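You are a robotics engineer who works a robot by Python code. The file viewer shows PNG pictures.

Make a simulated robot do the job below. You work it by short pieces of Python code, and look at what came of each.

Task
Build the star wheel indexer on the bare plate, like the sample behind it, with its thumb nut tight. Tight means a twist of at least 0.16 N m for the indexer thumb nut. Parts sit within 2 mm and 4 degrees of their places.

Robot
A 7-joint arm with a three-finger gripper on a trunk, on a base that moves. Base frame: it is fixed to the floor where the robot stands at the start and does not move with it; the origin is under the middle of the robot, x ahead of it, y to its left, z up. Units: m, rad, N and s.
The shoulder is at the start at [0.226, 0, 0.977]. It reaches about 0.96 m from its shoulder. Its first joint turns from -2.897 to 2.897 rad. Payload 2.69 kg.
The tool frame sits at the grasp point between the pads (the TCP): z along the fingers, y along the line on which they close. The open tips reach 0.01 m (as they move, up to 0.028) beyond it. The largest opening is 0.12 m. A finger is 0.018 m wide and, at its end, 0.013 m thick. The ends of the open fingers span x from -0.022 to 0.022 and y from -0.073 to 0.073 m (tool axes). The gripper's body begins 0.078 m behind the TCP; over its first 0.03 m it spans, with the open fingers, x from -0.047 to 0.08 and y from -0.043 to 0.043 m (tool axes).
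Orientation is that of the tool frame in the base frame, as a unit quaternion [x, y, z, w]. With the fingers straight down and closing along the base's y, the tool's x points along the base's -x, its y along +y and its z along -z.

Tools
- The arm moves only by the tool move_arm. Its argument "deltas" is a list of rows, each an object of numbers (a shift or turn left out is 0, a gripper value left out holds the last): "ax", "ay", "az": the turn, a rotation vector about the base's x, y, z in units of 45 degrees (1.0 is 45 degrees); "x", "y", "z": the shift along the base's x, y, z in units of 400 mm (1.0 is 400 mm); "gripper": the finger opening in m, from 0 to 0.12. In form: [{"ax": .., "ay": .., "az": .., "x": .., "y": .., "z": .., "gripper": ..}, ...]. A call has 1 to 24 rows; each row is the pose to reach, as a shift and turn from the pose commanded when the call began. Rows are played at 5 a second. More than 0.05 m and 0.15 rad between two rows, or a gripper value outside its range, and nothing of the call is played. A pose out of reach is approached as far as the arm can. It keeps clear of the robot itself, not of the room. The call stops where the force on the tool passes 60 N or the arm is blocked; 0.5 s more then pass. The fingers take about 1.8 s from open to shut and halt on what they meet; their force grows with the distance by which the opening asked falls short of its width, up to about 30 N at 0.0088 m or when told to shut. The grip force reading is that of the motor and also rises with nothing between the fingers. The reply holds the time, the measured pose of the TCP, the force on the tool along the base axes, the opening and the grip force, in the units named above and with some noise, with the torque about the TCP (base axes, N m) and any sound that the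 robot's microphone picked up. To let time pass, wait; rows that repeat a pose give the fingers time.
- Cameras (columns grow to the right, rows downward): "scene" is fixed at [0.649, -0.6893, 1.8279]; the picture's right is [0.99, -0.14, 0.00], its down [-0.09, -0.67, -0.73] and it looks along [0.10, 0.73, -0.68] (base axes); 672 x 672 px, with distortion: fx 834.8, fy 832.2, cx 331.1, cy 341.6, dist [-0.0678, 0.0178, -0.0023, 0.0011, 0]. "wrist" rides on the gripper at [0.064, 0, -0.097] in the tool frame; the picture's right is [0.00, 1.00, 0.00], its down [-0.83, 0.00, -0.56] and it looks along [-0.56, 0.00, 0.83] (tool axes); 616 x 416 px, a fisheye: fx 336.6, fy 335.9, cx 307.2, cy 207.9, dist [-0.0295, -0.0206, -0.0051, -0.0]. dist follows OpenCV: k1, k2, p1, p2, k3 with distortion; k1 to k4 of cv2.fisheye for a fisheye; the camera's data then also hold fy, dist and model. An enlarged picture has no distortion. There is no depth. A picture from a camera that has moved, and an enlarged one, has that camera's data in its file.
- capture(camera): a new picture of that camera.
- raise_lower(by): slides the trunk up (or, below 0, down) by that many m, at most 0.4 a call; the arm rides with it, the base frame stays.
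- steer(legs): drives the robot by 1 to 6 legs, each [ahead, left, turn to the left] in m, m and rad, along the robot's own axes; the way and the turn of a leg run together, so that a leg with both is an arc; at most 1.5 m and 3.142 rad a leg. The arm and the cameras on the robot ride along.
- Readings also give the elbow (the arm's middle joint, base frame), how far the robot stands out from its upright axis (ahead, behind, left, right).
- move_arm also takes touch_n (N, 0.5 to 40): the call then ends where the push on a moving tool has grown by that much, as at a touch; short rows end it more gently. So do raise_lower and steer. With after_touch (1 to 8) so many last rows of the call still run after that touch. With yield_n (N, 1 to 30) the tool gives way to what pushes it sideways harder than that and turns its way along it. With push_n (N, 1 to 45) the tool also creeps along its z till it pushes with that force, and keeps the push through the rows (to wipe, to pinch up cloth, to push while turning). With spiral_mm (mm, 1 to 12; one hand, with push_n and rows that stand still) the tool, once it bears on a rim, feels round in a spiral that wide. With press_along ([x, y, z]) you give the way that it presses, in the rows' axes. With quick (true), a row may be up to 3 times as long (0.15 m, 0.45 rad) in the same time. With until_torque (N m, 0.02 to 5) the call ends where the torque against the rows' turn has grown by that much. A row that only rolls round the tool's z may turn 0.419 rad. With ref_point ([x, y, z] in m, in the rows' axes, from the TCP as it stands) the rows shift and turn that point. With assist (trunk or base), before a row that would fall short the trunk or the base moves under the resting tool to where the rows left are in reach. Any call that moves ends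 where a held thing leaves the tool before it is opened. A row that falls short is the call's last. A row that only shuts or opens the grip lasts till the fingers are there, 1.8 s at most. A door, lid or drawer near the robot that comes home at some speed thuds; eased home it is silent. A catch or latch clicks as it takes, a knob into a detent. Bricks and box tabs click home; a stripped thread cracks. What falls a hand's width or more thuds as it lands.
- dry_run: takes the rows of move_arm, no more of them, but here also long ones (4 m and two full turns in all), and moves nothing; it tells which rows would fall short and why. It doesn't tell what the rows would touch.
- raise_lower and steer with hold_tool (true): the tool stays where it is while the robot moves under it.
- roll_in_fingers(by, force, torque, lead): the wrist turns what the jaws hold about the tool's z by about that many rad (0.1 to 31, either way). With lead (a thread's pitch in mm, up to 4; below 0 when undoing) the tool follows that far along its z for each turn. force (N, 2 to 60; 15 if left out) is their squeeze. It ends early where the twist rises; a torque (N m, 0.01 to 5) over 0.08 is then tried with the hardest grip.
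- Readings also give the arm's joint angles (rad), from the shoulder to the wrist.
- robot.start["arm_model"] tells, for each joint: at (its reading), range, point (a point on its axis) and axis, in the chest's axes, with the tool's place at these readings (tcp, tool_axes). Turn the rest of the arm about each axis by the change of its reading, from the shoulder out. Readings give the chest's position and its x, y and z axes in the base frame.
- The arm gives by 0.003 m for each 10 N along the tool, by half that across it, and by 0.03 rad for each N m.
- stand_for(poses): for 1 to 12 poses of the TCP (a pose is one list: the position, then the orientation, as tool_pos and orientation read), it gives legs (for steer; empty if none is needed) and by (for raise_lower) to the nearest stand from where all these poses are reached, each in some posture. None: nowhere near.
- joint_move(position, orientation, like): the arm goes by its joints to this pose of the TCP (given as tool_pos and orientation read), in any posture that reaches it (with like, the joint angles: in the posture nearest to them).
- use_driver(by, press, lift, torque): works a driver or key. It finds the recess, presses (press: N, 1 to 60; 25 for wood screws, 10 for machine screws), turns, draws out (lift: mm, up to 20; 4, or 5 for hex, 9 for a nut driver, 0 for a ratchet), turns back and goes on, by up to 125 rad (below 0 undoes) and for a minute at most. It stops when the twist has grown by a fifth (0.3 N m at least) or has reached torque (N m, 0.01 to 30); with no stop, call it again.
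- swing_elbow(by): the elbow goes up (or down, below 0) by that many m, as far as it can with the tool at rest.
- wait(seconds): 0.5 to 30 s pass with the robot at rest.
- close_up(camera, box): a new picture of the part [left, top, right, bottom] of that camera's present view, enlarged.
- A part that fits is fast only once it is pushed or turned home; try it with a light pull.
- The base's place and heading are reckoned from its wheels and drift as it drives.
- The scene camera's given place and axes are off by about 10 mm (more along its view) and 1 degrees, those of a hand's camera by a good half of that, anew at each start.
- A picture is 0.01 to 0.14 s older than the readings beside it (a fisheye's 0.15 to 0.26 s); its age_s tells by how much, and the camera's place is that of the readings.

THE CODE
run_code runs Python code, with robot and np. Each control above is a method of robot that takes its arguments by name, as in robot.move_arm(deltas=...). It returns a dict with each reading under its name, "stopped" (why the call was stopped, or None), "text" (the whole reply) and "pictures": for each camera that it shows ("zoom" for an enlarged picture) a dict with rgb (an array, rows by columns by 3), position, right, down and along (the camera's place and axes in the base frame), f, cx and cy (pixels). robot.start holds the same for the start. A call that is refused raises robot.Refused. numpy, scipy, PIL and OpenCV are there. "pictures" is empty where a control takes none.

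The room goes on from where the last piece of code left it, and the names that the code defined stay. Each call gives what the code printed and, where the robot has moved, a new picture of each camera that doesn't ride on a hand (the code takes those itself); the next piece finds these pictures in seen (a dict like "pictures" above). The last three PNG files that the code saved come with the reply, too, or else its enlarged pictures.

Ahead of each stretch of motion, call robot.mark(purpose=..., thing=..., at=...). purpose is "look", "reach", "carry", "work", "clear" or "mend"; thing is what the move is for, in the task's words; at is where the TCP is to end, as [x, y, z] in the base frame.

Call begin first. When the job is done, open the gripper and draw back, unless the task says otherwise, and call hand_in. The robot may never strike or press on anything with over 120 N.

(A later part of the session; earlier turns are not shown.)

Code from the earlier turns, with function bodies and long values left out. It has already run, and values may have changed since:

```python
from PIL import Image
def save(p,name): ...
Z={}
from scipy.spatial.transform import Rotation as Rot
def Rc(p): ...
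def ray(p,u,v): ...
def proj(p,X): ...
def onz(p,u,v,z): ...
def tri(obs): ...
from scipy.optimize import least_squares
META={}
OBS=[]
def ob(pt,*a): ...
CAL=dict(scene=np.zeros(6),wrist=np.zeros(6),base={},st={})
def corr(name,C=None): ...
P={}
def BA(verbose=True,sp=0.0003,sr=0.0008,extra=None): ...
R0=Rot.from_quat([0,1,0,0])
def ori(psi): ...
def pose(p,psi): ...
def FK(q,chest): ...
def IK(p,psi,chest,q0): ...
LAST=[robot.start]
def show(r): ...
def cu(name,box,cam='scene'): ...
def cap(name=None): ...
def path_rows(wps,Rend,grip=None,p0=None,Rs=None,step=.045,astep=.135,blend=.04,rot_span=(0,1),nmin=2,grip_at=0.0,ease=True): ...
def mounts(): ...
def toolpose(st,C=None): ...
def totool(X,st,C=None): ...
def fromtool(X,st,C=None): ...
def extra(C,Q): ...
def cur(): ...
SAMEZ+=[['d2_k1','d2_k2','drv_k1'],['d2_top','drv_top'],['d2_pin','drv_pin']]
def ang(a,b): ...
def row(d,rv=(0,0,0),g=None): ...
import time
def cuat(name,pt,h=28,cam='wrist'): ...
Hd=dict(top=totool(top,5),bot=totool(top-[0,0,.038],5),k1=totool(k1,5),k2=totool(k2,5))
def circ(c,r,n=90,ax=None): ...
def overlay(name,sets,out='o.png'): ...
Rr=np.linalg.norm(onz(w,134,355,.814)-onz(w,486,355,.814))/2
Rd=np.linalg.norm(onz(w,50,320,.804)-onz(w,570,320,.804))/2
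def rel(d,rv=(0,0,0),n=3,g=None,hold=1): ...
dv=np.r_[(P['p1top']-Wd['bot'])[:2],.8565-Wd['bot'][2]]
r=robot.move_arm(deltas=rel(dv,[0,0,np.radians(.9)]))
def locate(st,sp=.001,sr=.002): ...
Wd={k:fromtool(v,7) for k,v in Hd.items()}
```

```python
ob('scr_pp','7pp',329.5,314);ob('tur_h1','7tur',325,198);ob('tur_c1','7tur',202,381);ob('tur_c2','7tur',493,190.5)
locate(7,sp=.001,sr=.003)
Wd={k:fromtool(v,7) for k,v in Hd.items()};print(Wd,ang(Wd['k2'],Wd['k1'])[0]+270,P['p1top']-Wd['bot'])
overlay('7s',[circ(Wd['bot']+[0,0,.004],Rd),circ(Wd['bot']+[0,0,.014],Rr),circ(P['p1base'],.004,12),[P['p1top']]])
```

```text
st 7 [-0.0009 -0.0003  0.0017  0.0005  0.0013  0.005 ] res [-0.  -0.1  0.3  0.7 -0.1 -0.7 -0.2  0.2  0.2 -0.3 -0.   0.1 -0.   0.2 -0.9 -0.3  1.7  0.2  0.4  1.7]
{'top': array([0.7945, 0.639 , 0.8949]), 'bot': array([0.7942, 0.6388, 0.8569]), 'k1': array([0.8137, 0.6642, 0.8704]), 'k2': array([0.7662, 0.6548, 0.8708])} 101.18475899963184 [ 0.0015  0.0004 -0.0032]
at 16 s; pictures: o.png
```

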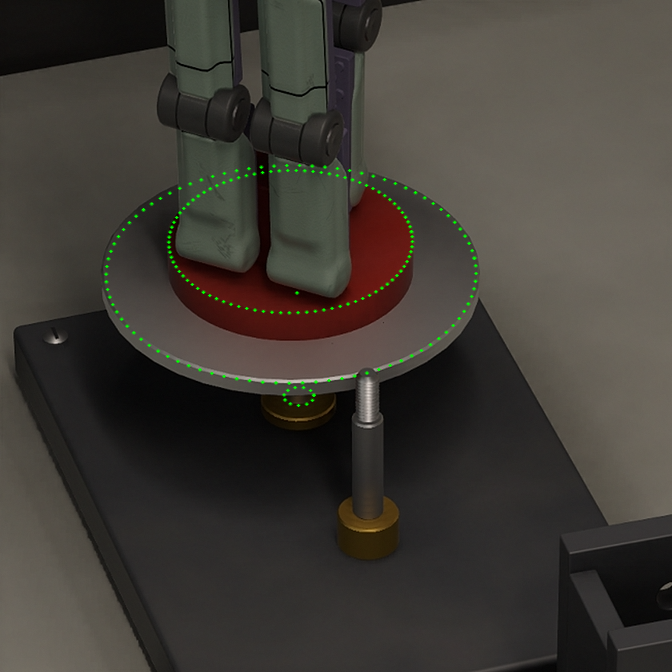

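```python
robot.mark(purpose='carry',thing='driver wheel of the indexer',at=[.798,.6385,.865])
zs=[.001,.0025,.005,.008,.012,.016,.021,.026,.030,.033,.0355,.0375,.039]
rows=[row([.0015,.0003,-z]) for z in zs]
r=robot.move_arm(deltas=rows,touch_n=8);show(r);time.sleep(.5);cap();print(cur()[0])
cu('8s',[262,220,352,310]);cu('8drv',[230,100,400,270],'wrist');
```

```text
ST 8 stopped stopped in row 9: the force on the tool changed by as much as was asked; the commanded pose now lies on the row's line, as far along as the tool got | yaw,pitch,roll [148.31  -0.28   0.68]
clock: 18.1
tool_pos: [0.7967, 0.6372, 0.8818]
orientation: [0.962, -0.273, -0.004, 0.005]
force: [-1.0, -0.1, -1.5]
moment: [-0.01, 0.08, 0.01]
gripper_width: 0.0253
grip_force: 28.7
joint angles: [-1.766, 1.855, 1.454, 1.703, 1.265, 1.653, 0.586]
elbow: [0.4418, 0.5936, 1.0793]
joints allow a turn about the tool's z of: [2.443, -1.047]
trunk travel left (down, up): [-0.553, 0.06]
robot x, y, heading: [0.2462, 0.2488, -0.0]
stands out: [0.63, 0.306, 0.442, 0.306]
chest position: [0.374, 0.2506, 0.976]
chest axes: [[1.0, -0.0038, -0.0001], [0.0038, 1.0, -0.0001], [0.0001, 0.0001, 1.0]]
stopped in row 9: the force on the tool changed by as much as was asked; the commanded pose now lies on the row's line, as far along as the tool got
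[0.7971 0.6367 0.8826]
at 18 s; pictures: scene, W8.png, 8s.png, 8drv.png
```

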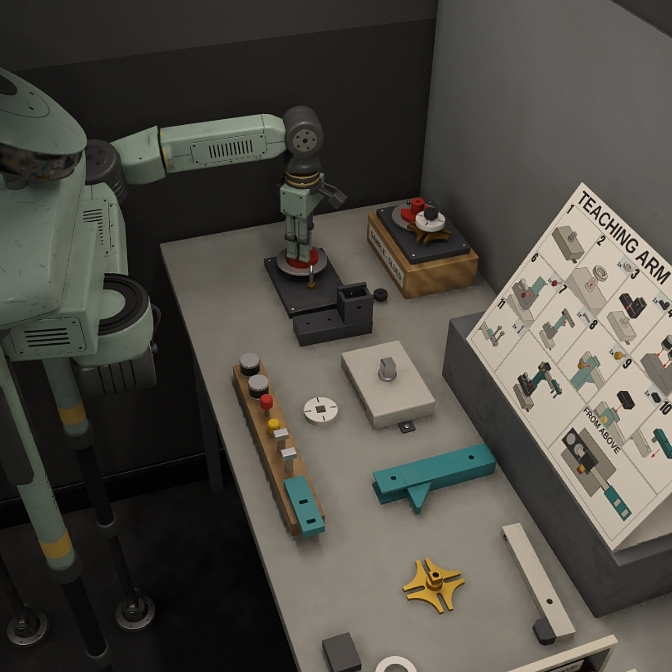

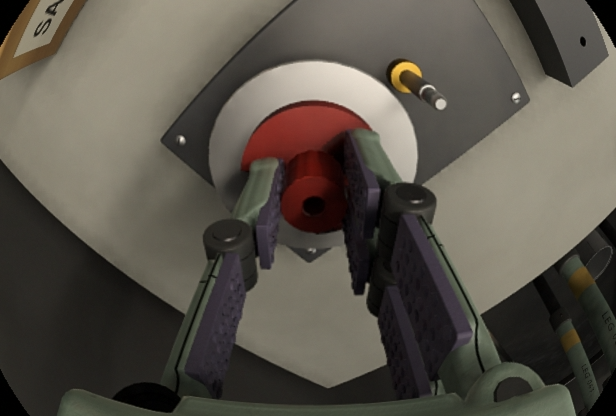

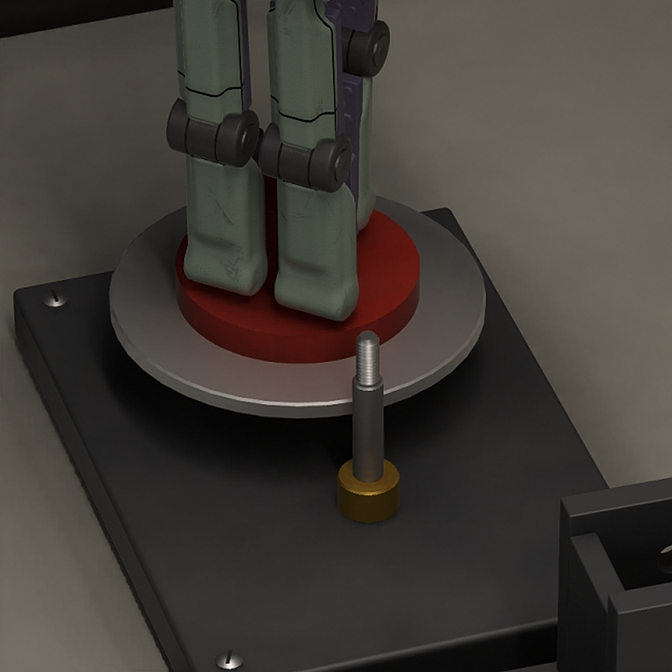

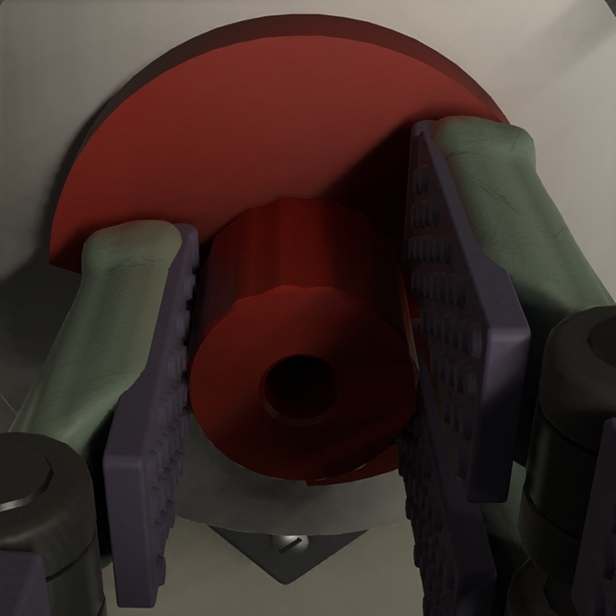

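```python
def oriE(y,p=0,r=0): return Rot.from_euler('ZYX',[y,p,r],degrees=True)*R0
def eul(Rt): return (Rt*R0.inv()).as_euler('ZYX',degrees=True).round(2)
print(eul(toolpose(5)[1]),eul(toolpose(7)[1]),eul(cur()[1]))
rv=(oriE(148.3,.2,-.2)*Rot.from_quat(LAST[0]['orientation']).inv()).as_rotvec();print(rv)
robot.mark(purpose='work',thing='driver wheel of the indexer',at=[.797,.638,.865])
rows=[row([0,0,-z],rv*k) for z,k in [(0,.6),(.002,1),(.005,1),(.009,1),(.012,1),(.015,1),(.017,1),(.0185,1),(.020,1)]]
r=robot.move_arm(deltas=rows,touch_n=10,ref_point=[0,0,-.036]);show(r);time.sleep(.5);cap();print(cur()[0])
cu('9s',[262,220,352,310]);cu('9drv',[230,100,400,270],'wrist');
```

```text
[ 9.94  0.13 -0.25] [148.33  -0.07   0.22] [148.05  -0.2    0.59]
[ 0.0086 -0.0152 -0.0002]
ST 9 stopped None | yaw,pitch,roll [148.2    0.61  -0.77]
clock: 20.2
tool_pos: [0.7956, 0.6368, 0.864]
orientation: [0.962, -0.274, 0.007, -0.005]
force: [-0.6, 0.5, 2.5]
moment: [-0.03, 0.05, 0.01]
gripper_width: 0.0253
grip_force: 27.8
joint angles: [-1.787, 1.831, 1.47, 1.749, 1.304, 1.606, 0.571]
elbow: [0.4327, 0.5965, 1.0718]
joints allow a turn about the tool's z of: [2.443, -1.396]
trunk travel left (down, up): [-0.553, 0.06]
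robot x, y, heading: [0.2462, 0.2487, -0.0]
stands out: [0.626, 0.306, 0.441, 0.306]
chest position: [0.3737, 0.2505, 0.9761]
chest axes: [[1.0, -0.0038, 0.0002], [0.0038, 1.0, 0.0001], [-0.0002, -0.0001, 1.0]]
[0.7979 0.6364 0.8654]
at 20 s; pictures: scene, W9.png, 9s.png, 9drv.png
```

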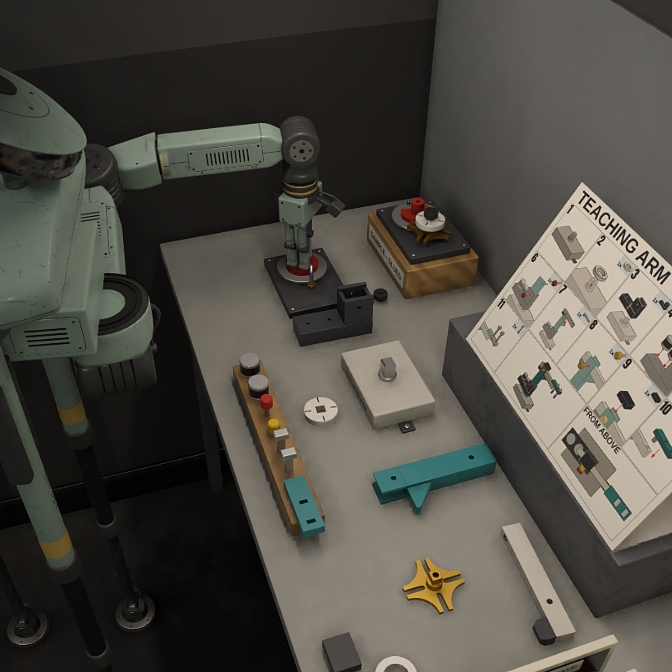

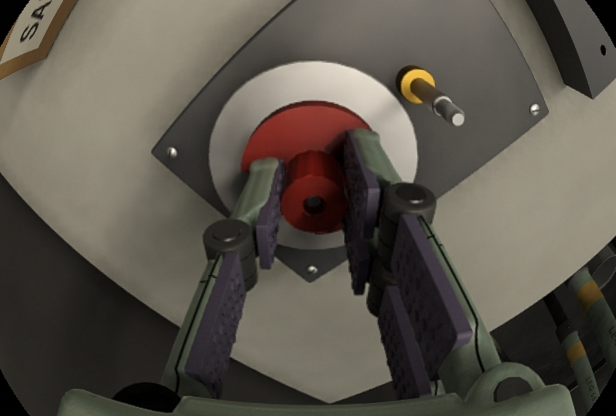

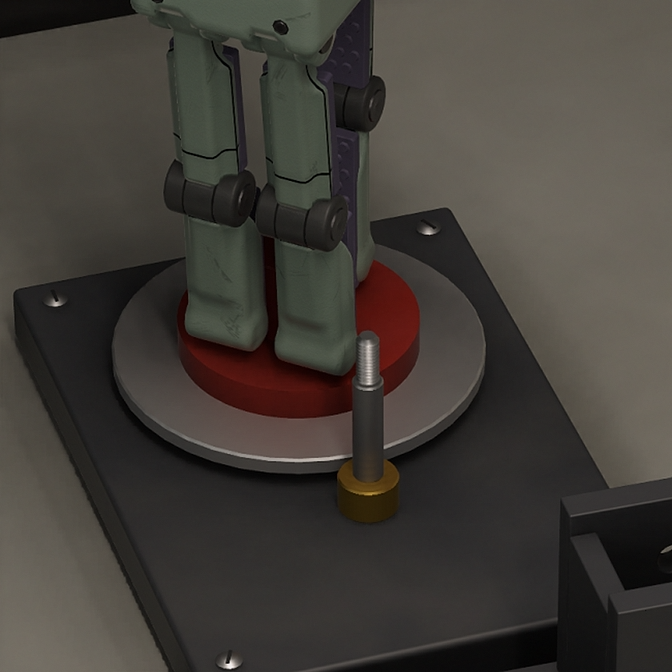

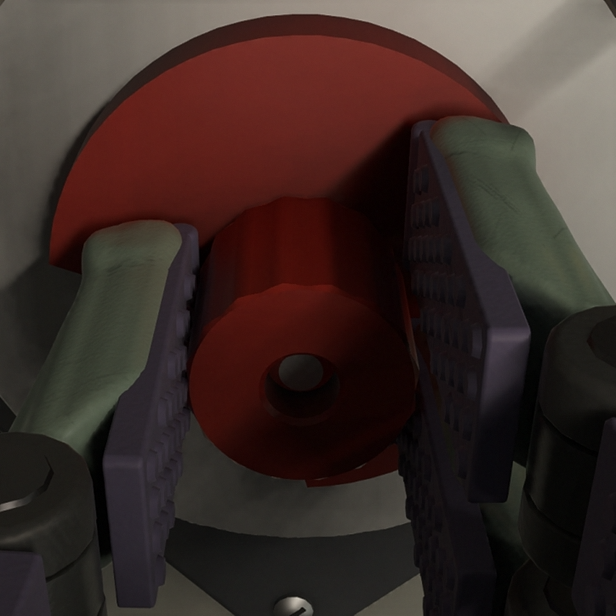

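```python
overlay('9s',[circ(P['p1base']+[0,0,.004],Rd),circ(P['p1base']+[0,0,.014],Rr)])
def T3(*a): return tri([(corr(a[i]),a[i+1],a[i+2]) for i in range(0,len(a),3)])
sq=[T3('star',283,223,'wstar',314,392,'1star',270,344),T3('star',364,200,'wstar',338,437,'1star',307,391),T3('star',399,273,'wstar',271,445,'1star',265,399),T3('star',318,297,'wstar',247,399,'1star',226,354)]
for s_ in sq:print(s_)
print([ang(sq[i][0],sq[(i+1)%4][0]) for i in range(4)])
s=corr('star');c=sq[3][0]
def zon(p,u,v,xy):
    o,d=ray(p,u,v);t=np.dot(np.array(xy[:2])-o[:2],d[:2])/np.dot(d[:2],d[:2]);return o+d*t
print('shoulder',zon(s,310,335,c))
tips=[T3('star',174,134,'wstar',504,274,'1star',437,286),T3('star',279,103,'wstar',524,335,'1star',481,346),T3('star',68,347,'wstar',298,186),T3('star',114,447,'wstar',206,196,'1star',199,213)]
for t in tips:print(t)
zt=np.mean([t[0][2] for t in tips])
tp=[onz(s,u,v,zt) for u,v in [(174,134),(206,125),(247,112),(279,103),(535,210),(547,238),(569,277),(582,307),(487,531),(453,541),(409,554),(375,564),(114,447),(101,418),(81,375),(68,347)]]
tp=np.array(tp);cs=tp.mean(0);print(cs,[ang(tp[4*i:4*i+4].mean(0),cs) for i in range(4)])
print('bottom',zon(s,373,583,tp[11]),'hub d',np.linalg.norm(onz(s,265,290,.816)-onz(s,402,290,.816)))
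print('concave r',[ang(onz(s,u,v,zt),cs) for u,v in [(165,283),(262,462),(487,385),(385,200)]])
```

```text
(array([ 0.8874, -0.077 ,  0.828 ]), [0.0003, 0.0003, 0.0005])
(array([ 0.9019, -0.0747,  0.8283]), [0.0001, 0.0001, 0.0001])
(array([ 0.9044, -0.089 ,  0.8283]), [0.0001, 0.0001, 0.0])
(array([ 0.8901, -0.0915,  0.828 ]), [0.0002, 0.0001, 0.0001])
[(np.float64(-170.79493695566768), np.float64(0.01463579257474083)), (np.float64(99.98563504976666), np.float64(0.014597801575007254)), (np.float64(9.607018991712746), np.float64(0.014511229026442292)), (np.float64(-79.5329697342559), np.float64(0.0147018148888306))]
shoulder [ 0.8899 -0.0914  0.8167]
(array([ 0.8785, -0.0422,  0.8043]), [0.0006, 0.001, 0.0006])
(array([ 0.8977, -0.0395,  0.8048]), [0.0, 0.0003, 0.0003])
(array([ 0.8522, -0.0806,  0.8042]), [0.0002, 0.0002])
(array([ 0.8558, -0.1003,  0.8043]), [0.0001, 0.0003, 0.0002])
[ 0.8959 -0.083   0.8044] [(np.float64(100.46205947555657), np.float64(0.04261086189937253)), (np.float64(10.322930075900272), np.float64(0.04274078082144597)), (np.float64(-79.72257039324586), np.float64(0.042719360656839976)), (np.float64(-169.823136566816), np.float64(0.042603524004230335))]
bottom [ 0.8939 -0.1268  0.7986] hub d 0.022894908641955137
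concave r [(np.float64(154.79533117471158), np.float64(0.02776598098462167)), (np.float64(-125.23671205232783), np.float64(0.02835679791734627)), (np.float64(-30.611867725936264), np.float64(0.027986735184232406)), (np.float64(55.36888574828453), np.float64(0.027392975393842146))]
at 20 s; pictures: o.png
```

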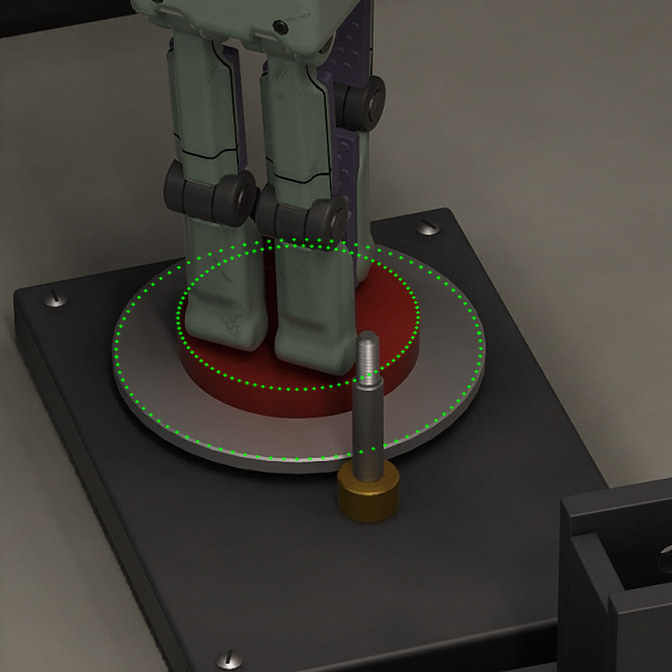

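```python
robot.mark(purpose='clear',thing='driver wheel of the indexer',at=[.797,.637,.915])
r=robot.move_arm(deltas=[row([0,0,0],g=.04),row([0,0,.015],g=.04),row([0,0,.05],g=.04)]);show(r)
tgt=[.8959,-.083,.882]
rows=path_rows([[.805,.58,.95],[.893,-.06,.94],tgt],ori(10.3),astep=.14,step=.047,rot_span=(0,.95));rows+=[rows[-1]]*min(2,24-len(rows));print(len(rows))
d=robot.dry_run(deltas=rows);print(d['text'])
if 'every row is in reach' in d['text']:
    robot.mark(purpose='reach',thing='star wheel',at=tgt)
    r=robot.move_arm(deltas=rows);show(r);time.sleep(.5);cap();print(cur()[0])
    cuat('11star',P['star_top']-[0,0,.02],90);cu('11s',[262,220,352,310]);
```

```text
ST 10 stopped None | yaw,pitch,roll [148.2    0.69  -0.91]
clock: 22.6
tool_pos: [0.7949, 0.6381, 0.9124]
orientation: [0.962, -0.274, 0.008, -0.006]
force: [-1.1, 0.2, 0.3]
moment: [0.03, -0.01, 0.01]
gripper_width: 0.0397
grip_force: 0.0
joint angles: [-1.785, 1.888, 1.401, 1.698, 1.239, 1.672, 0.592]
elbow: [0.4355, 0.5903, 1.0931]
joints allow a turn about the tool's z of: [2.443, -0.698]
trunk travel left (down, up): [-0.553, 0.06]
robot x, y, heading: [0.2462, 0.2487, -0.0]
stands out: [0.624, 0.306, 0.438, 0.306]
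chest position: [0.374, 0.2507, 0.9759]
chest axes: [[1.0, -0.0038, -0.0001], [0.0038, 1.0, -0.0002], [0.0001, 0.0002, 1.0]]
23
every row is in reach
ST 11 stopped None | yaw,pitch,roll [10.55 -0.16  0.45]
clock: 27.2
tool_pos: [0.8993, -0.0853, 0.8798]
orientation: [-0.092, 0.996, 0.004, 0.001]
force: [0.9, 0.5, -0.1]
mean force: [-0.28, -0.2, -0.18]
moment: [-0.02, -0.02, -0.01]
gripper_width: 0.0397
grip_force: 0.1
joint angles: [-0.15, 1.838, 1.478, 1.573, 1.302, 1.667, 1.504]
elbow: [0.8218, 0.2649, 1.0766]
joints allow a turn about the tool's z of: [1.396, -4.538]
trunk travel left (down, up): [-0.553, 0.06]
robot x, y, heading: [0.2462, 0.2487, -0.0]
stands out: [0.701, 0.306, 0.306, 0.379]
chest position: [0.3738, 0.2506, 0.976]
chest axes: [[1.0, -0.0038, 0.0001], [0.0038, 1.0, 0.0], [-0.0001, 0.0, 1.0]]
[ 0.8987 -0.0839  0.8799]
11star pred [304.9 335.7]
at 27 s; pictures: scene, W11.png, 11star.png, 11s.png
```

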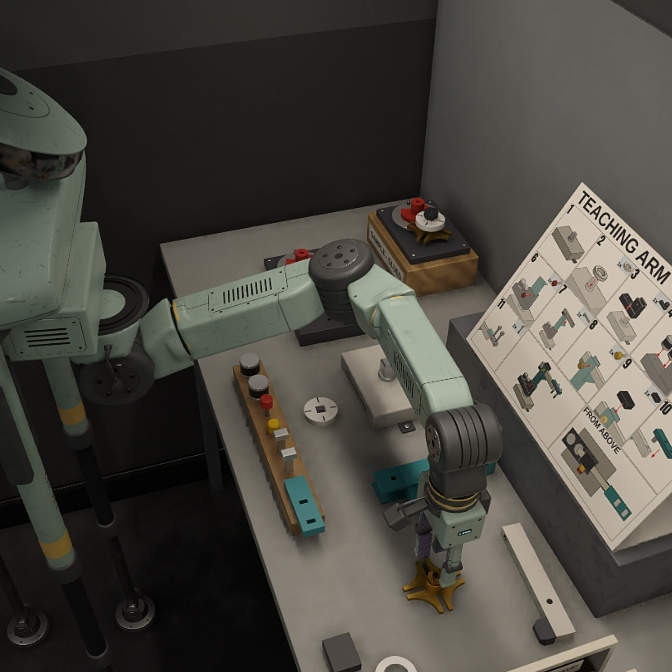

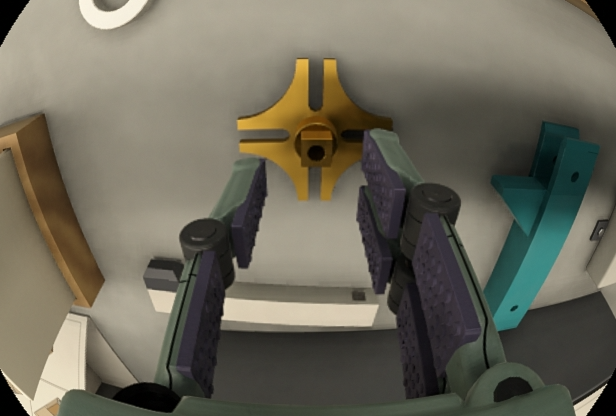

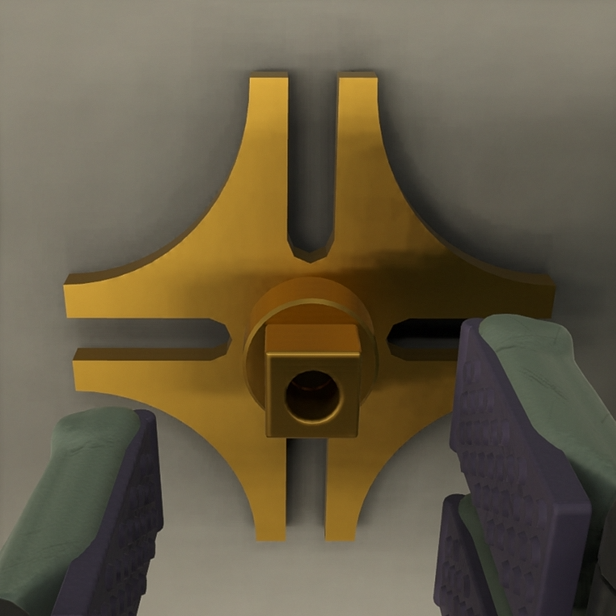

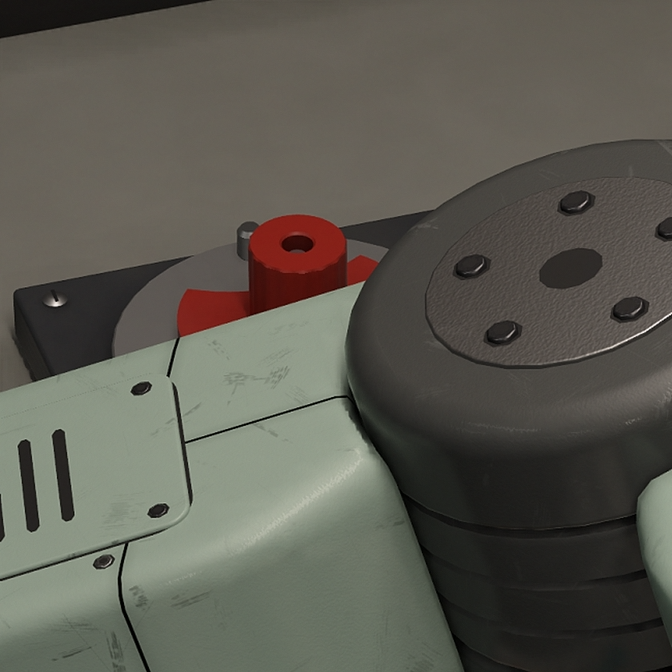

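```python
spx=[(174,134),(206,125),(247,112),(279,103),(535,210),(547,238),(569,277),(582,307),(487,531),(453,541),(409,554),(375,564),(114,447),(101,418),(81,375),(68,347)]
wpx={0:(555,286),4:(355,541),5:(326,541),6:(286,541),7:(257,541),8:(77,390),9:(74,360),10:(67,318),11:(64,285),12:(249,77),13:(288,77),14:(339,77.5),15:(378,78)}
for i,(u,v) in wpx.items(): ob('st%d'%i,'star',*spx[i],'11star',u,v)
SAMEZ.append(['st%d'%i for i in wpx]);ob('star_top','11star',313.5,397)
BA(False,sp=.0008,sr=.002,extra=extra);print(CAL['wrist'],CAL['scene'],CAL['st'][11])
print(P['star_top'],P['st4'],P['p2top'],P['p2base'],P['p1base'],totool(P['star_top'],11),toolpose(11)[0],eul(toolpose(11)[1]))
print(ang(np.mean([P['st%d'%i] for i in (4,5,6,7)],0),np.mean([P['st%d'%i] for i in (12,13,14,15)],0)))
s=corr('11s');zk=P['p1base'][2]+.038;kn=onz(s,297,241,zk);print(kn,'pin',ang(onz(s,248.5,226,zk-.0242),kn),'corner',ang(onz(s,187,289,zk-.0242),kn))
```

```text
[-0.0021 -0.003  -0.0034  0.0001 -0.0053  0.0024] [ 0.0102 -0.0002  0.0169  0.0115  0.0059 -0.009 ] [-0.0006 -0.0004  0.0001 -0.0004 -0.     -0.0012]
[ 0.8973 -0.0823  0.8285] [ 0.9377 -0.0649  0.8045] [0.8075 0.5799 0.8698] [0.8075 0.5798 0.8251] [0.7959 0.6392 0.8191] [0.0004 0.0019 0.0515] [ 0.8981 -0.0844  0.88  ] [10.53 -0.03  0.41]
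(np.float64(10.4697888419702), np.float64(0.08529423781852233))
[0.7961 0.6396 0.8571] pin (np.float64(101.90860295049049), np.float64(0.04256061300728507)) corner (np.float64(151.3000156014483), np.float64(0.03192678820532572))
at 27 s; pictures: none, as the robot has not moved
```

```python
p,Rt=toolpose(11);tgt=np.r_[P['star_top'][:2],.8462]
robot.mark(purpose='reach',thing='star wheel',at=list(map(float,tgt)))
r=robot.move_arm(deltas=rel(tgt-p,(ori(10.4)*Rt.inv()).as_rotvec()*.8,n=4));show(r);time.sleep(.5);cap();print(cur()[0])
cu('12star',[205,70,425,290],'wrist');cu('12s',[395,540,475,620]);
```

```text
ST 12 stopped None | yaw,pitch,roll [10.67  0.02 -0.23]
clock: 28.5
tool_pos: [0.897, -0.0804, 0.8457]
orientation: [-0.093, 0.996, -0.002, 0.0]
force: [0.3, -1.0, -0.1]
moment: [0.01, -0.02, -0.02]
gripper_width: 0.0397
grip_force: 0.0
joint angles: [-0.173, 1.794, 1.513, 1.621, 1.344, 1.614, 1.492]
elbow: [0.8254, 0.2734, 1.0545]
joints allow a turn about the tool's z of: [1.396, -4.538]
trunk travel left (down, up): [-0.553, 0.06]
robot x, y, heading: [0.2462, 0.2487, -0.0]
stands out: [0.7, 0.306, 0.306, 0.374]
chest position: [0.3739, 0.2506, 0.9759]
chest axes: [[1.0, -0.0038, 0.0], [0.0038, 1.0, 0.0], [0.0, 0.0, 1.0]]
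[ 0.8974 -0.0813  0.8465]
at 29 s; pictures: scene, W12.png, 12star.png, 12s.png
```

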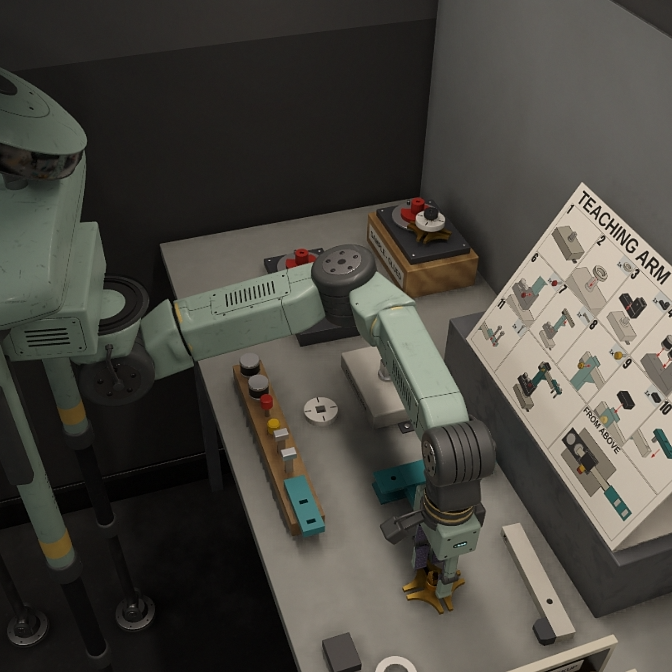

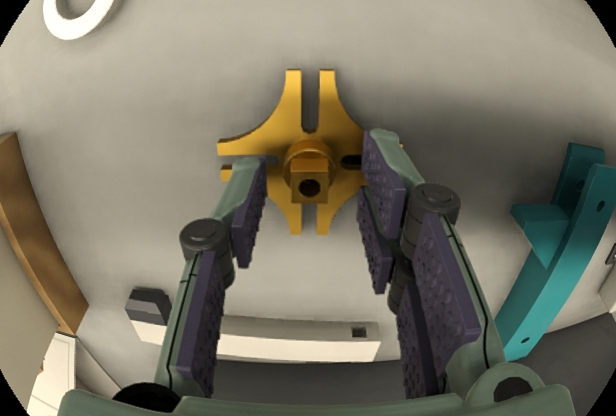

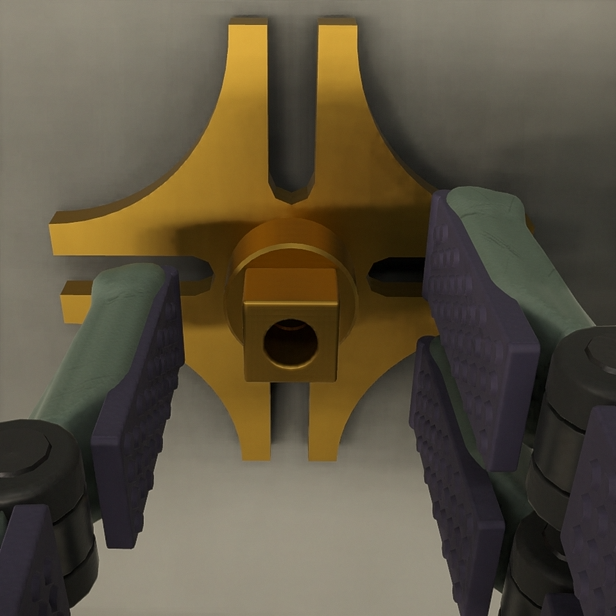

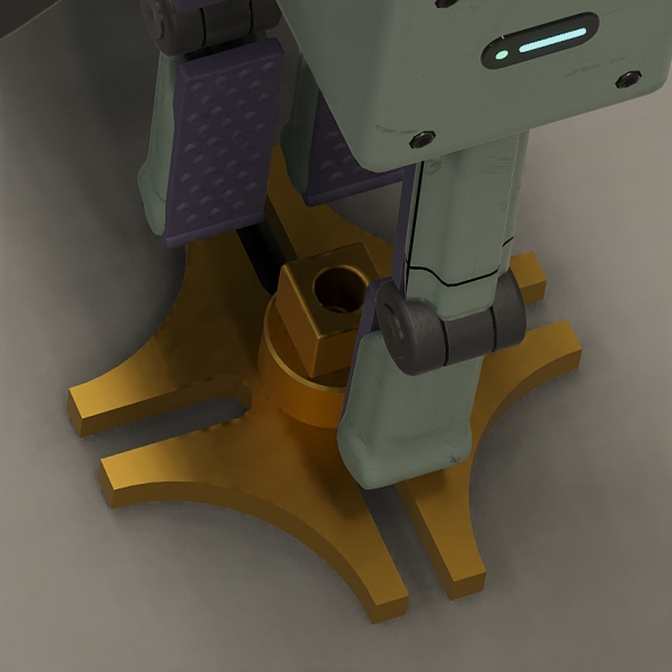

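```python
for i,(u,v) in {4:(336,461),5:(309,461),6:(271,461),7:(243,461),8:(64,323),9:(60,294),10:(54,255),11:(49,224),12:(228,25),13:(267,25),14:(319,25.5),15:(358,26)}.items(): ob('st%d'%i,'12star',u,v)
ob('star_top','12star',291,343.5);locate(12,sr=.003);t=totool(P['star_top'],12);print(t,eul(toolpose(12)[1]))
if abs(t[0])<.0015 and abs(t[1])<.0025 and .0168<t[2]<.02:
    r=robot.move_arm(deltas=[row([0,0,0],g=.005)]);show(r);time.sleep(.5);cap();print(cur()[0])
    cu('13star',[205,60,425,280],'wrist');cu('13s',[395,540,475,620]);
```

```text
st 12 [ 0.      0.0006  0.0001  0.0004 -0.0005  0.0005] res [-0.   0.4 -0.2 -0.2 -0.3  0.2 -0.3 -0.4  0.4 -0.1  0.4  0.4 -0.4  0.3  0.1  0.1  0.3  0.  -0.2  0.1  0.3 -0.2 -0.3 -0.4  0.2 -0.2  0.   0.6  0.1  0.1 -0.2
  0.2]
[ 0.0004 -0.0016  0.0181] [10.59  0.11 -0.04]
ST 13 stopped None | yaw,pitch,roll [10.67  0.02 -0.23]
clock: 29.7
tool_pos: [0.8969, -0.0807, 0.846]
orientation: [-0.093, 0.996, -0.002, 0.0]
force: [-0.6, -1.0, -0.2]
mean force: [0.18, -0.29, 0.05]
moment: [-0.06, -0.02, 0.01]
gripper_width: 0.015
grip_force: 26.9
joint angles: [-0.173, 1.794, 1.513, 1.621, 1.342, 1.614, 1.492]
elbow: [0.8237, 0.2723, 1.0573]
joints allow a turn about the tool's z of: [1.396, -4.538]
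trunk travel left (down, up): [-0.553, 0.06]
robot x, y, heading: [0.2462, 0.2487, -0.0]
stands out: [0.7, 0.306, 0.306, 0.374]
chest position: [0.3739, 0.2505, 0.9759]
chest axes: [[1.0, -0.0039, 0.0], [0.0039, 1.0, 0.0], [0.0, 0.0, 1.0]]
[ 0.8973 -0.0815  0.8467]
at 30 s; pictures: scene, W13.png, 13star.png, 13s.png
```

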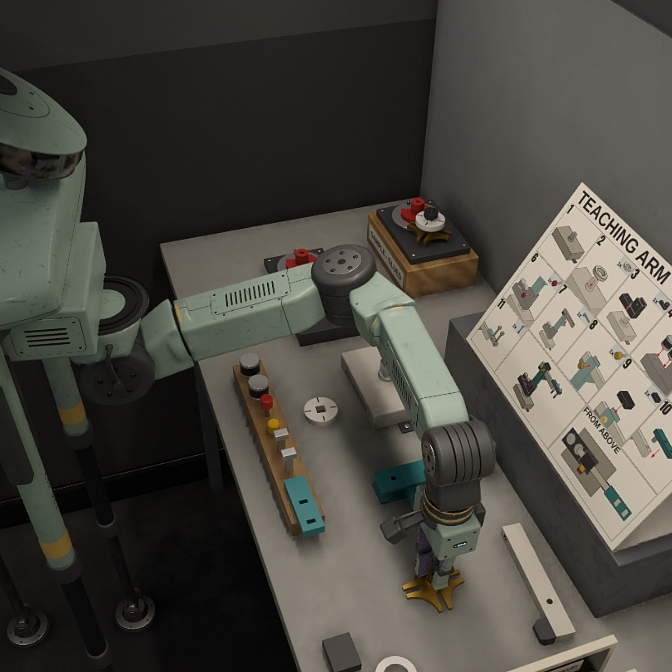

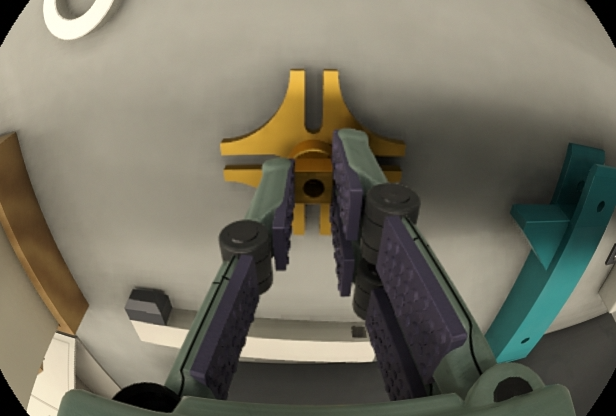

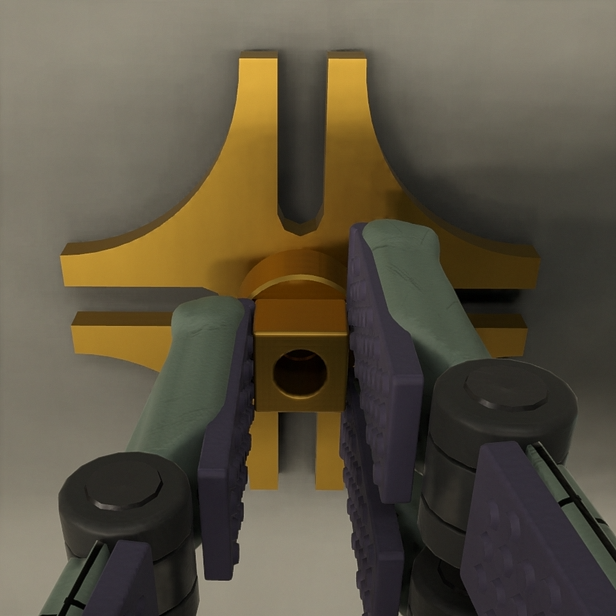

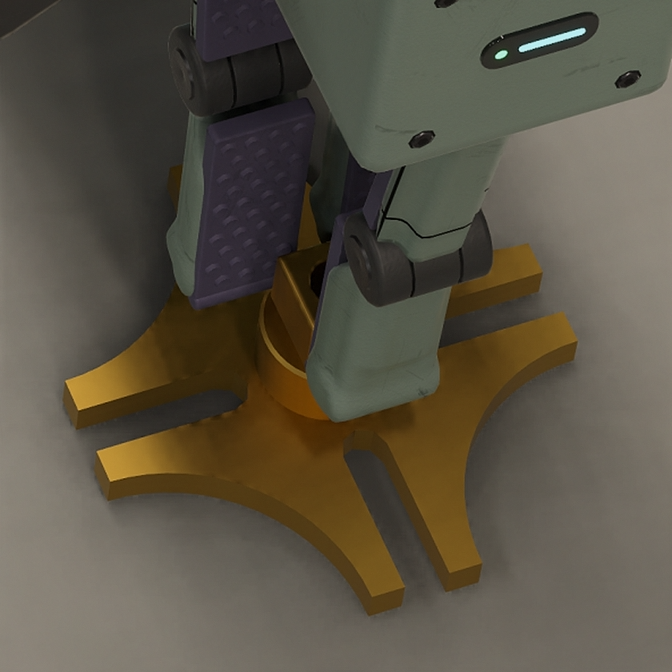

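```python
META['13star']=('wrist',12,1)
for k in ('position','right','down','along'): Z['13star'][k]=Z['12star'][k]
w=corr('13star');zt=P['st4'][2]
px13={'top':(300.5,374),12:(238,58),13:(277,58),14:(328,58.5),15:(367,59),11:(61,255),10:(64,286),9:(71,325),8:(75,353),0:(540,258),1:(535,289),2:(528,327),3:(524,356),6:(278,490),5:(316,490)}
Hs={k:totool(onz(w,*v,P['star_top'][2] if k=='top' else zt),12) for k,v in px13.items()}
Hs['bot']=totool(onz(w,*px13['top'],P['star_top'][2])-[0,0,.03],12)
def starang(W_): 
    a=ang(np.mean([W_[5],W_[6]],0),np.mean([W_[k] for k in (12,13,14,15)],0))[0];b=ang(np.mean([W_[k] for k in (0,1,2,3)],0),np.mean([W_[k] for k in (8,9,10,11)],0))[0]-90;return a,b
print(Hs['top'],Hs['bot'],starang({k:fromtool(v,12) for k,v in Hs.items()}))
tgt=[.8077,.5801,.927]
p0=cur()[0]
rows=path_rows([p0+[-.003,.015,.10],[.809,.565,.965],tgt],ori(56.1),rot_span=(.1,.9),step=.047);rows+=[rows[-1]]*min(2,24-len(rows));print(len(rows))
d=robot.dry_run(deltas=rows);print(d['text'])
if 'every row is in reach' in d['text']:
    robot.mark(purpose='carry',thing='star wheel',at=tgt)
    r=robot.move_arm(deltas=rows);show(r);time.sleep(.5);cap();print(cur()[0])
    cu('14star',[205,60,425,280],'wrist');cu('14s',[268,215,358,305]);
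```

```text
[ 0.0002 -0.0001  0.0181] [ 0.0002 -0.0001  0.0481] (np.float64(10.558212250163367), np.float64(10.378270524008997))
21
every row is in reach
ST 14 stopped None | yaw,pitch,roll [56.1  -0.46 -0.11]
clock: 34.0
tool_pos: [0.8088, 0.5845, 0.9269]
orientation: [-0.47, 0.882, 0.001, 0.004]
force: [0.3, 1.4, -2.4]
mean force: [-0.28, -0.35, -2.8]
moment: [0.01, 0.01, 0.01]
gripper_width: 0.015
grip_force: 28.1
joint angles: [-1.73, 1.848, 1.309, 1.784, 1.244, 1.754, 2.037]
elbow: [0.4557, 0.5951, 1.084]
joints allow a turn about the tool's z of: [0.873, -0.873]
trunk travel left (down, up): [-0.553, 0.06]
robot x, y, heading: [0.2462, 0.2487, -0.0]
stands out: [0.608, 0.306, 0.419, 0.306]
chest position: [0.3739, 0.2506, 0.9765]
chest axes: [[1.0, -0.0038, 0.0], [0.0038, 1.0, 0.0], [0.0, 0.0, 1.0]]
[0.8083 0.5842 0.9265]
at 34 s; pictures: scene, W14.png, 14star.png, 14s.png
```

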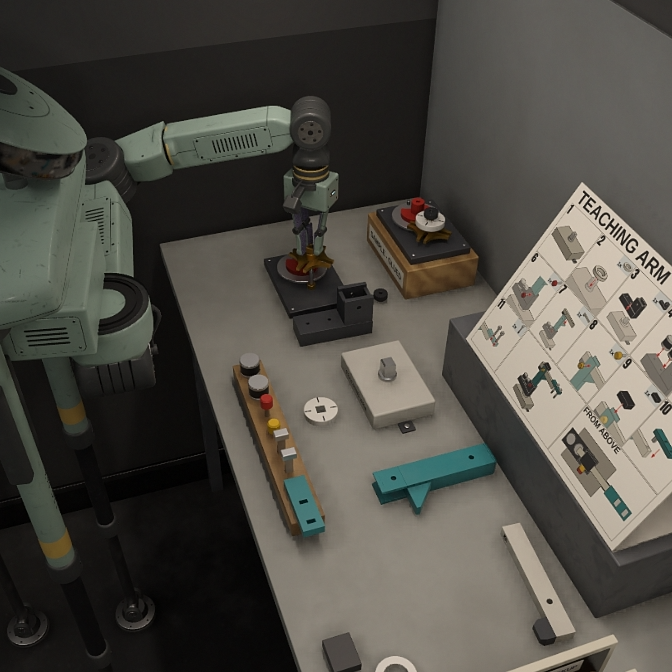

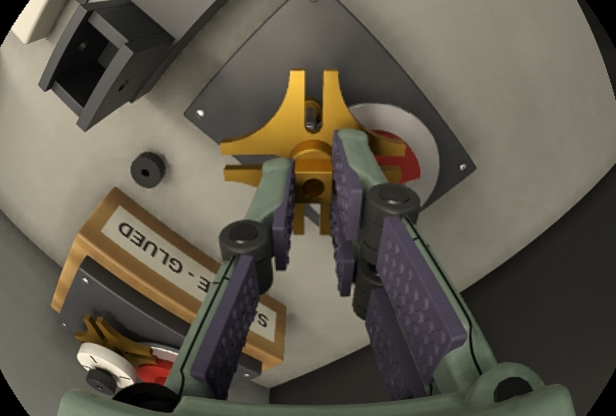

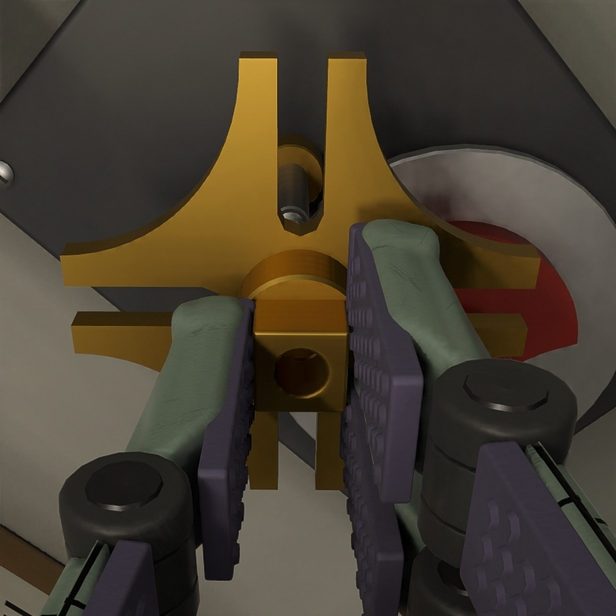

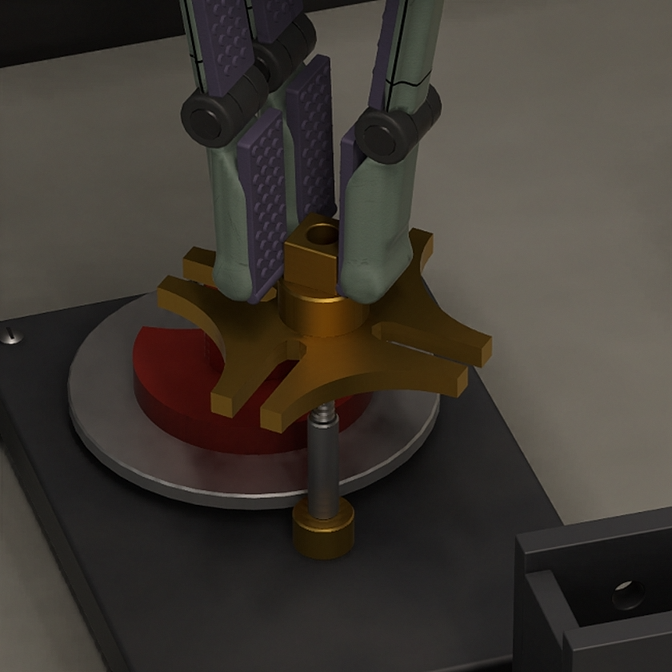

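```python
def mosaic(names,out='m.png'):
    ims=[]
    for n in names:
        im=np.zeros((616,616,3),np.uint8);a=Z[n]['rgb'];im[:a.shape[0],:a.shape[1]]=a[:616,:616];ims.append(im)
    Image.fromarray(np.hstack(ims)).save(out)
P['scr_pm']=onz(corr('1turret'),385,546,P['scr_mm'][2])
cuat('14pm','scr_pm');cuat('14mp','scr_mp');cuat('14nut','nut_top')
```

```text
14pm pred [325.9 322.6]
14mp pred [285.4 318.2]
14nut pred [327.3 316.9]
at 34 s; pictures: 14pm.png, 14mp.png, 14nut.png
```

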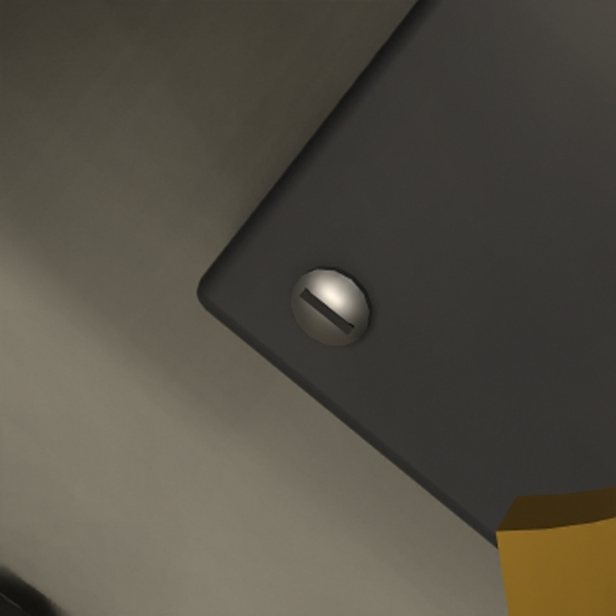

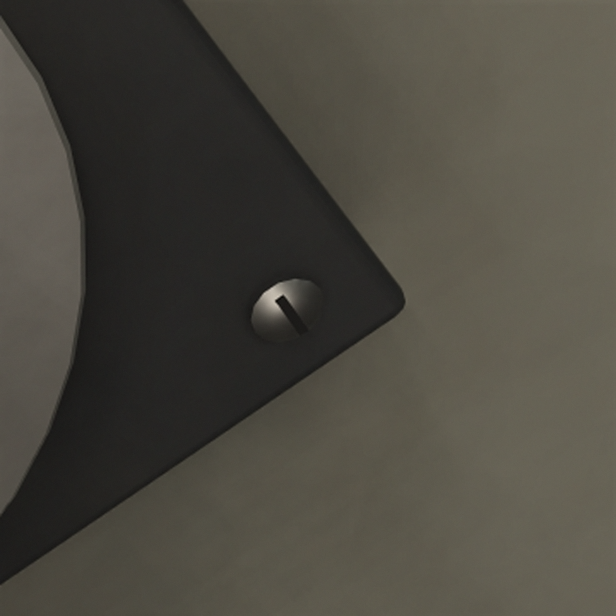

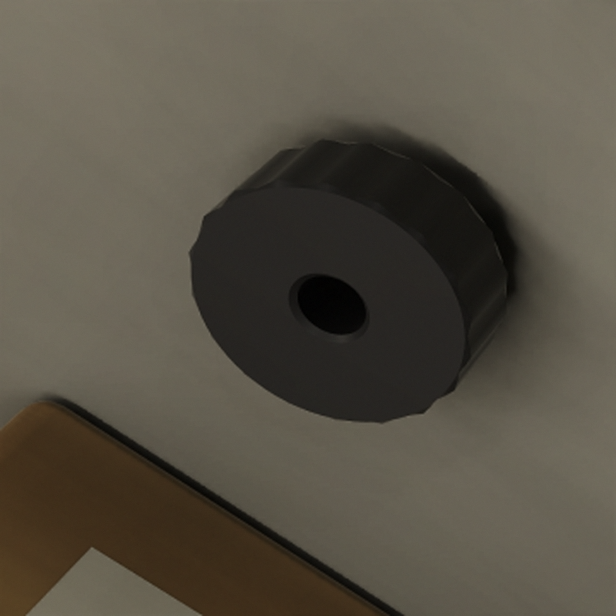

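```python
cu('14samp',[55,290,185,416],'wrist');cuat('14mm','scr_mm',40)
```

```text
14mm pred [309.5 108.7]
at 34 s; pictures: 14samp.png, 14mm.png
```

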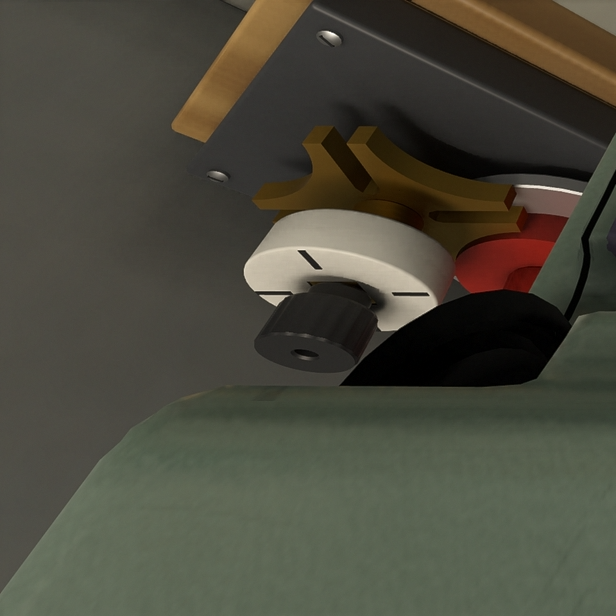

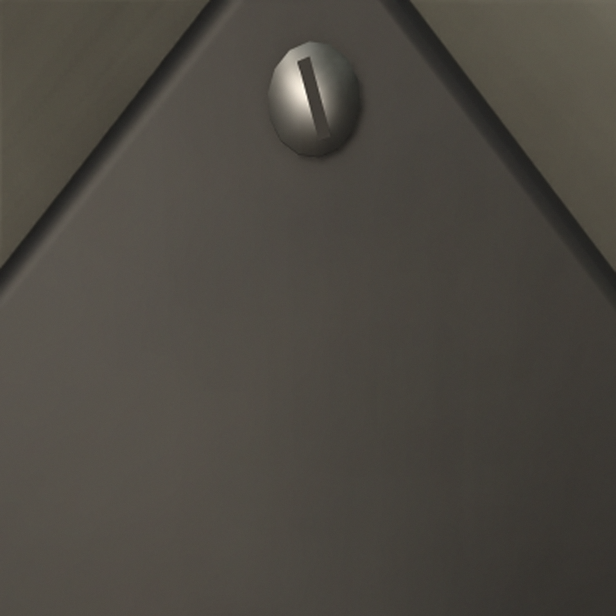

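```python
ob('scr_pm','14pm',327,311.5);ob('scr_mp','14mp',292,314.5);ob('nut_top','14nut',329.5,308.5);ob('scr_mm','14mm',313.5,98.5)
ob('ss_mm','14samp',326.5,41);ob('s_nut','14samp',305,354.5);ob('ss_pm','14samp',216,178.5,'2s2',288,307)
ob('h14top','14s',322,233.5,'14star',300.5,374)
for i,(u,v) in {12:(280,413),13:(260,408),14:(232,398),15:(212,394),11:(459,379),10:(469,366),9:(483,348),8:(492,336),0:(157,289)}.items(): ob('h14_%d'%i,'14s',u,v,'14star',*px13[i])
BA(False,sp=.0008,sr=.002,extra=extra);print(CAL['wrist'],CAL['scene'],CAL['st'][14])
w=corr('13star');zt=P['st4'][2]
Hs={k:totool(onz(w,*v,P['star_top'][2] if k=='top' else zt),12) for k,v in px13.items()}
Hs['bot']=totool(onz(w,*px13['top'],P['star_top'][2])-[0,0,.03],12)
Ws={k:fromtool(v,14) for k,v in Hs.items()}
print(Ws['top'],P['h14top'],Ws['bot'],starang(Ws),eul(toolpose(14)[1]),eul(toolpose(12)[1]))
for i in (12,15,11,8,0):print(Ws[i],P['h14_%d'%i])
for k in ('p1top','p1base','p2top','p2base','scr_mm','nut_top','s_nut','ss_mm','s_knob'):print(k,P[k])
print(ang(P['p1base'],P['p2base']),ang(P['scr_mp'],P['scr_mm']),ang(P['scr_pp'],P['scr_pm']))
print('post shoulder',zon(corr('posts'),382,343,P['p2top']))
```

```text
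[-0.002  -0.0029 -0.0035  0.0006 -0.0059  0.0021] [ 0.0105  0.0003  0.0166  0.0117  0.0057 -0.0088] [ 0.0001  0.0004  0.0002 -0.0004 -0.0019  0.0001]
[0.8086 0.5844 0.9088] [0.8081 0.5836 0.9101] [0.8088 0.5845 0.8788] (np.float64(56.03119962776913), np.float64(55.87572146167315)) [56.07 -0.35 -0.14] [10.58  0.12 -0.05]
[0.7931 0.5434 0.8844] [0.7928 0.5432 0.8858]
[0.7765 0.5547 0.8843] [0.7765 0.5547 0.8845]
[0.8382 0.5524 0.8847] [0.8382 0.5524 0.885 ]
[0.8495 0.5687 0.8848] [0.849  0.5684 0.8857]
[0.7678 0.6001 0.8846] [0.7677 0.6001 0.8847]
p1top [0.7957 0.6391 0.853 ]
p1base [0.7958 0.6391 0.8191]
p2top [0.8073 0.5798 0.8699]
p2base [0.8074 0.5797 0.8251]
scr_mm [0.7648 0.5203 0.8169]
nut_top [0.9373 0.5474 0.8153]
s_nut [1.0431 0.6252 0.9423]
ss_mm [1.0006 0.5659 0.8874]
s_knob [1.031  0.6832 0.9282]
(np.float64(101.0569934538902), np.float64(0.060547527372846285)) (np.float64(101.01659332031159), np.float64(0.16041082133470183)) (np.float64(101.19848770900285), np.float64(0.1602357034068224))
post shoulder [0.8074 0.5798 0.855 ]
at 34 s; pictures: none, as the robot has not moved
```

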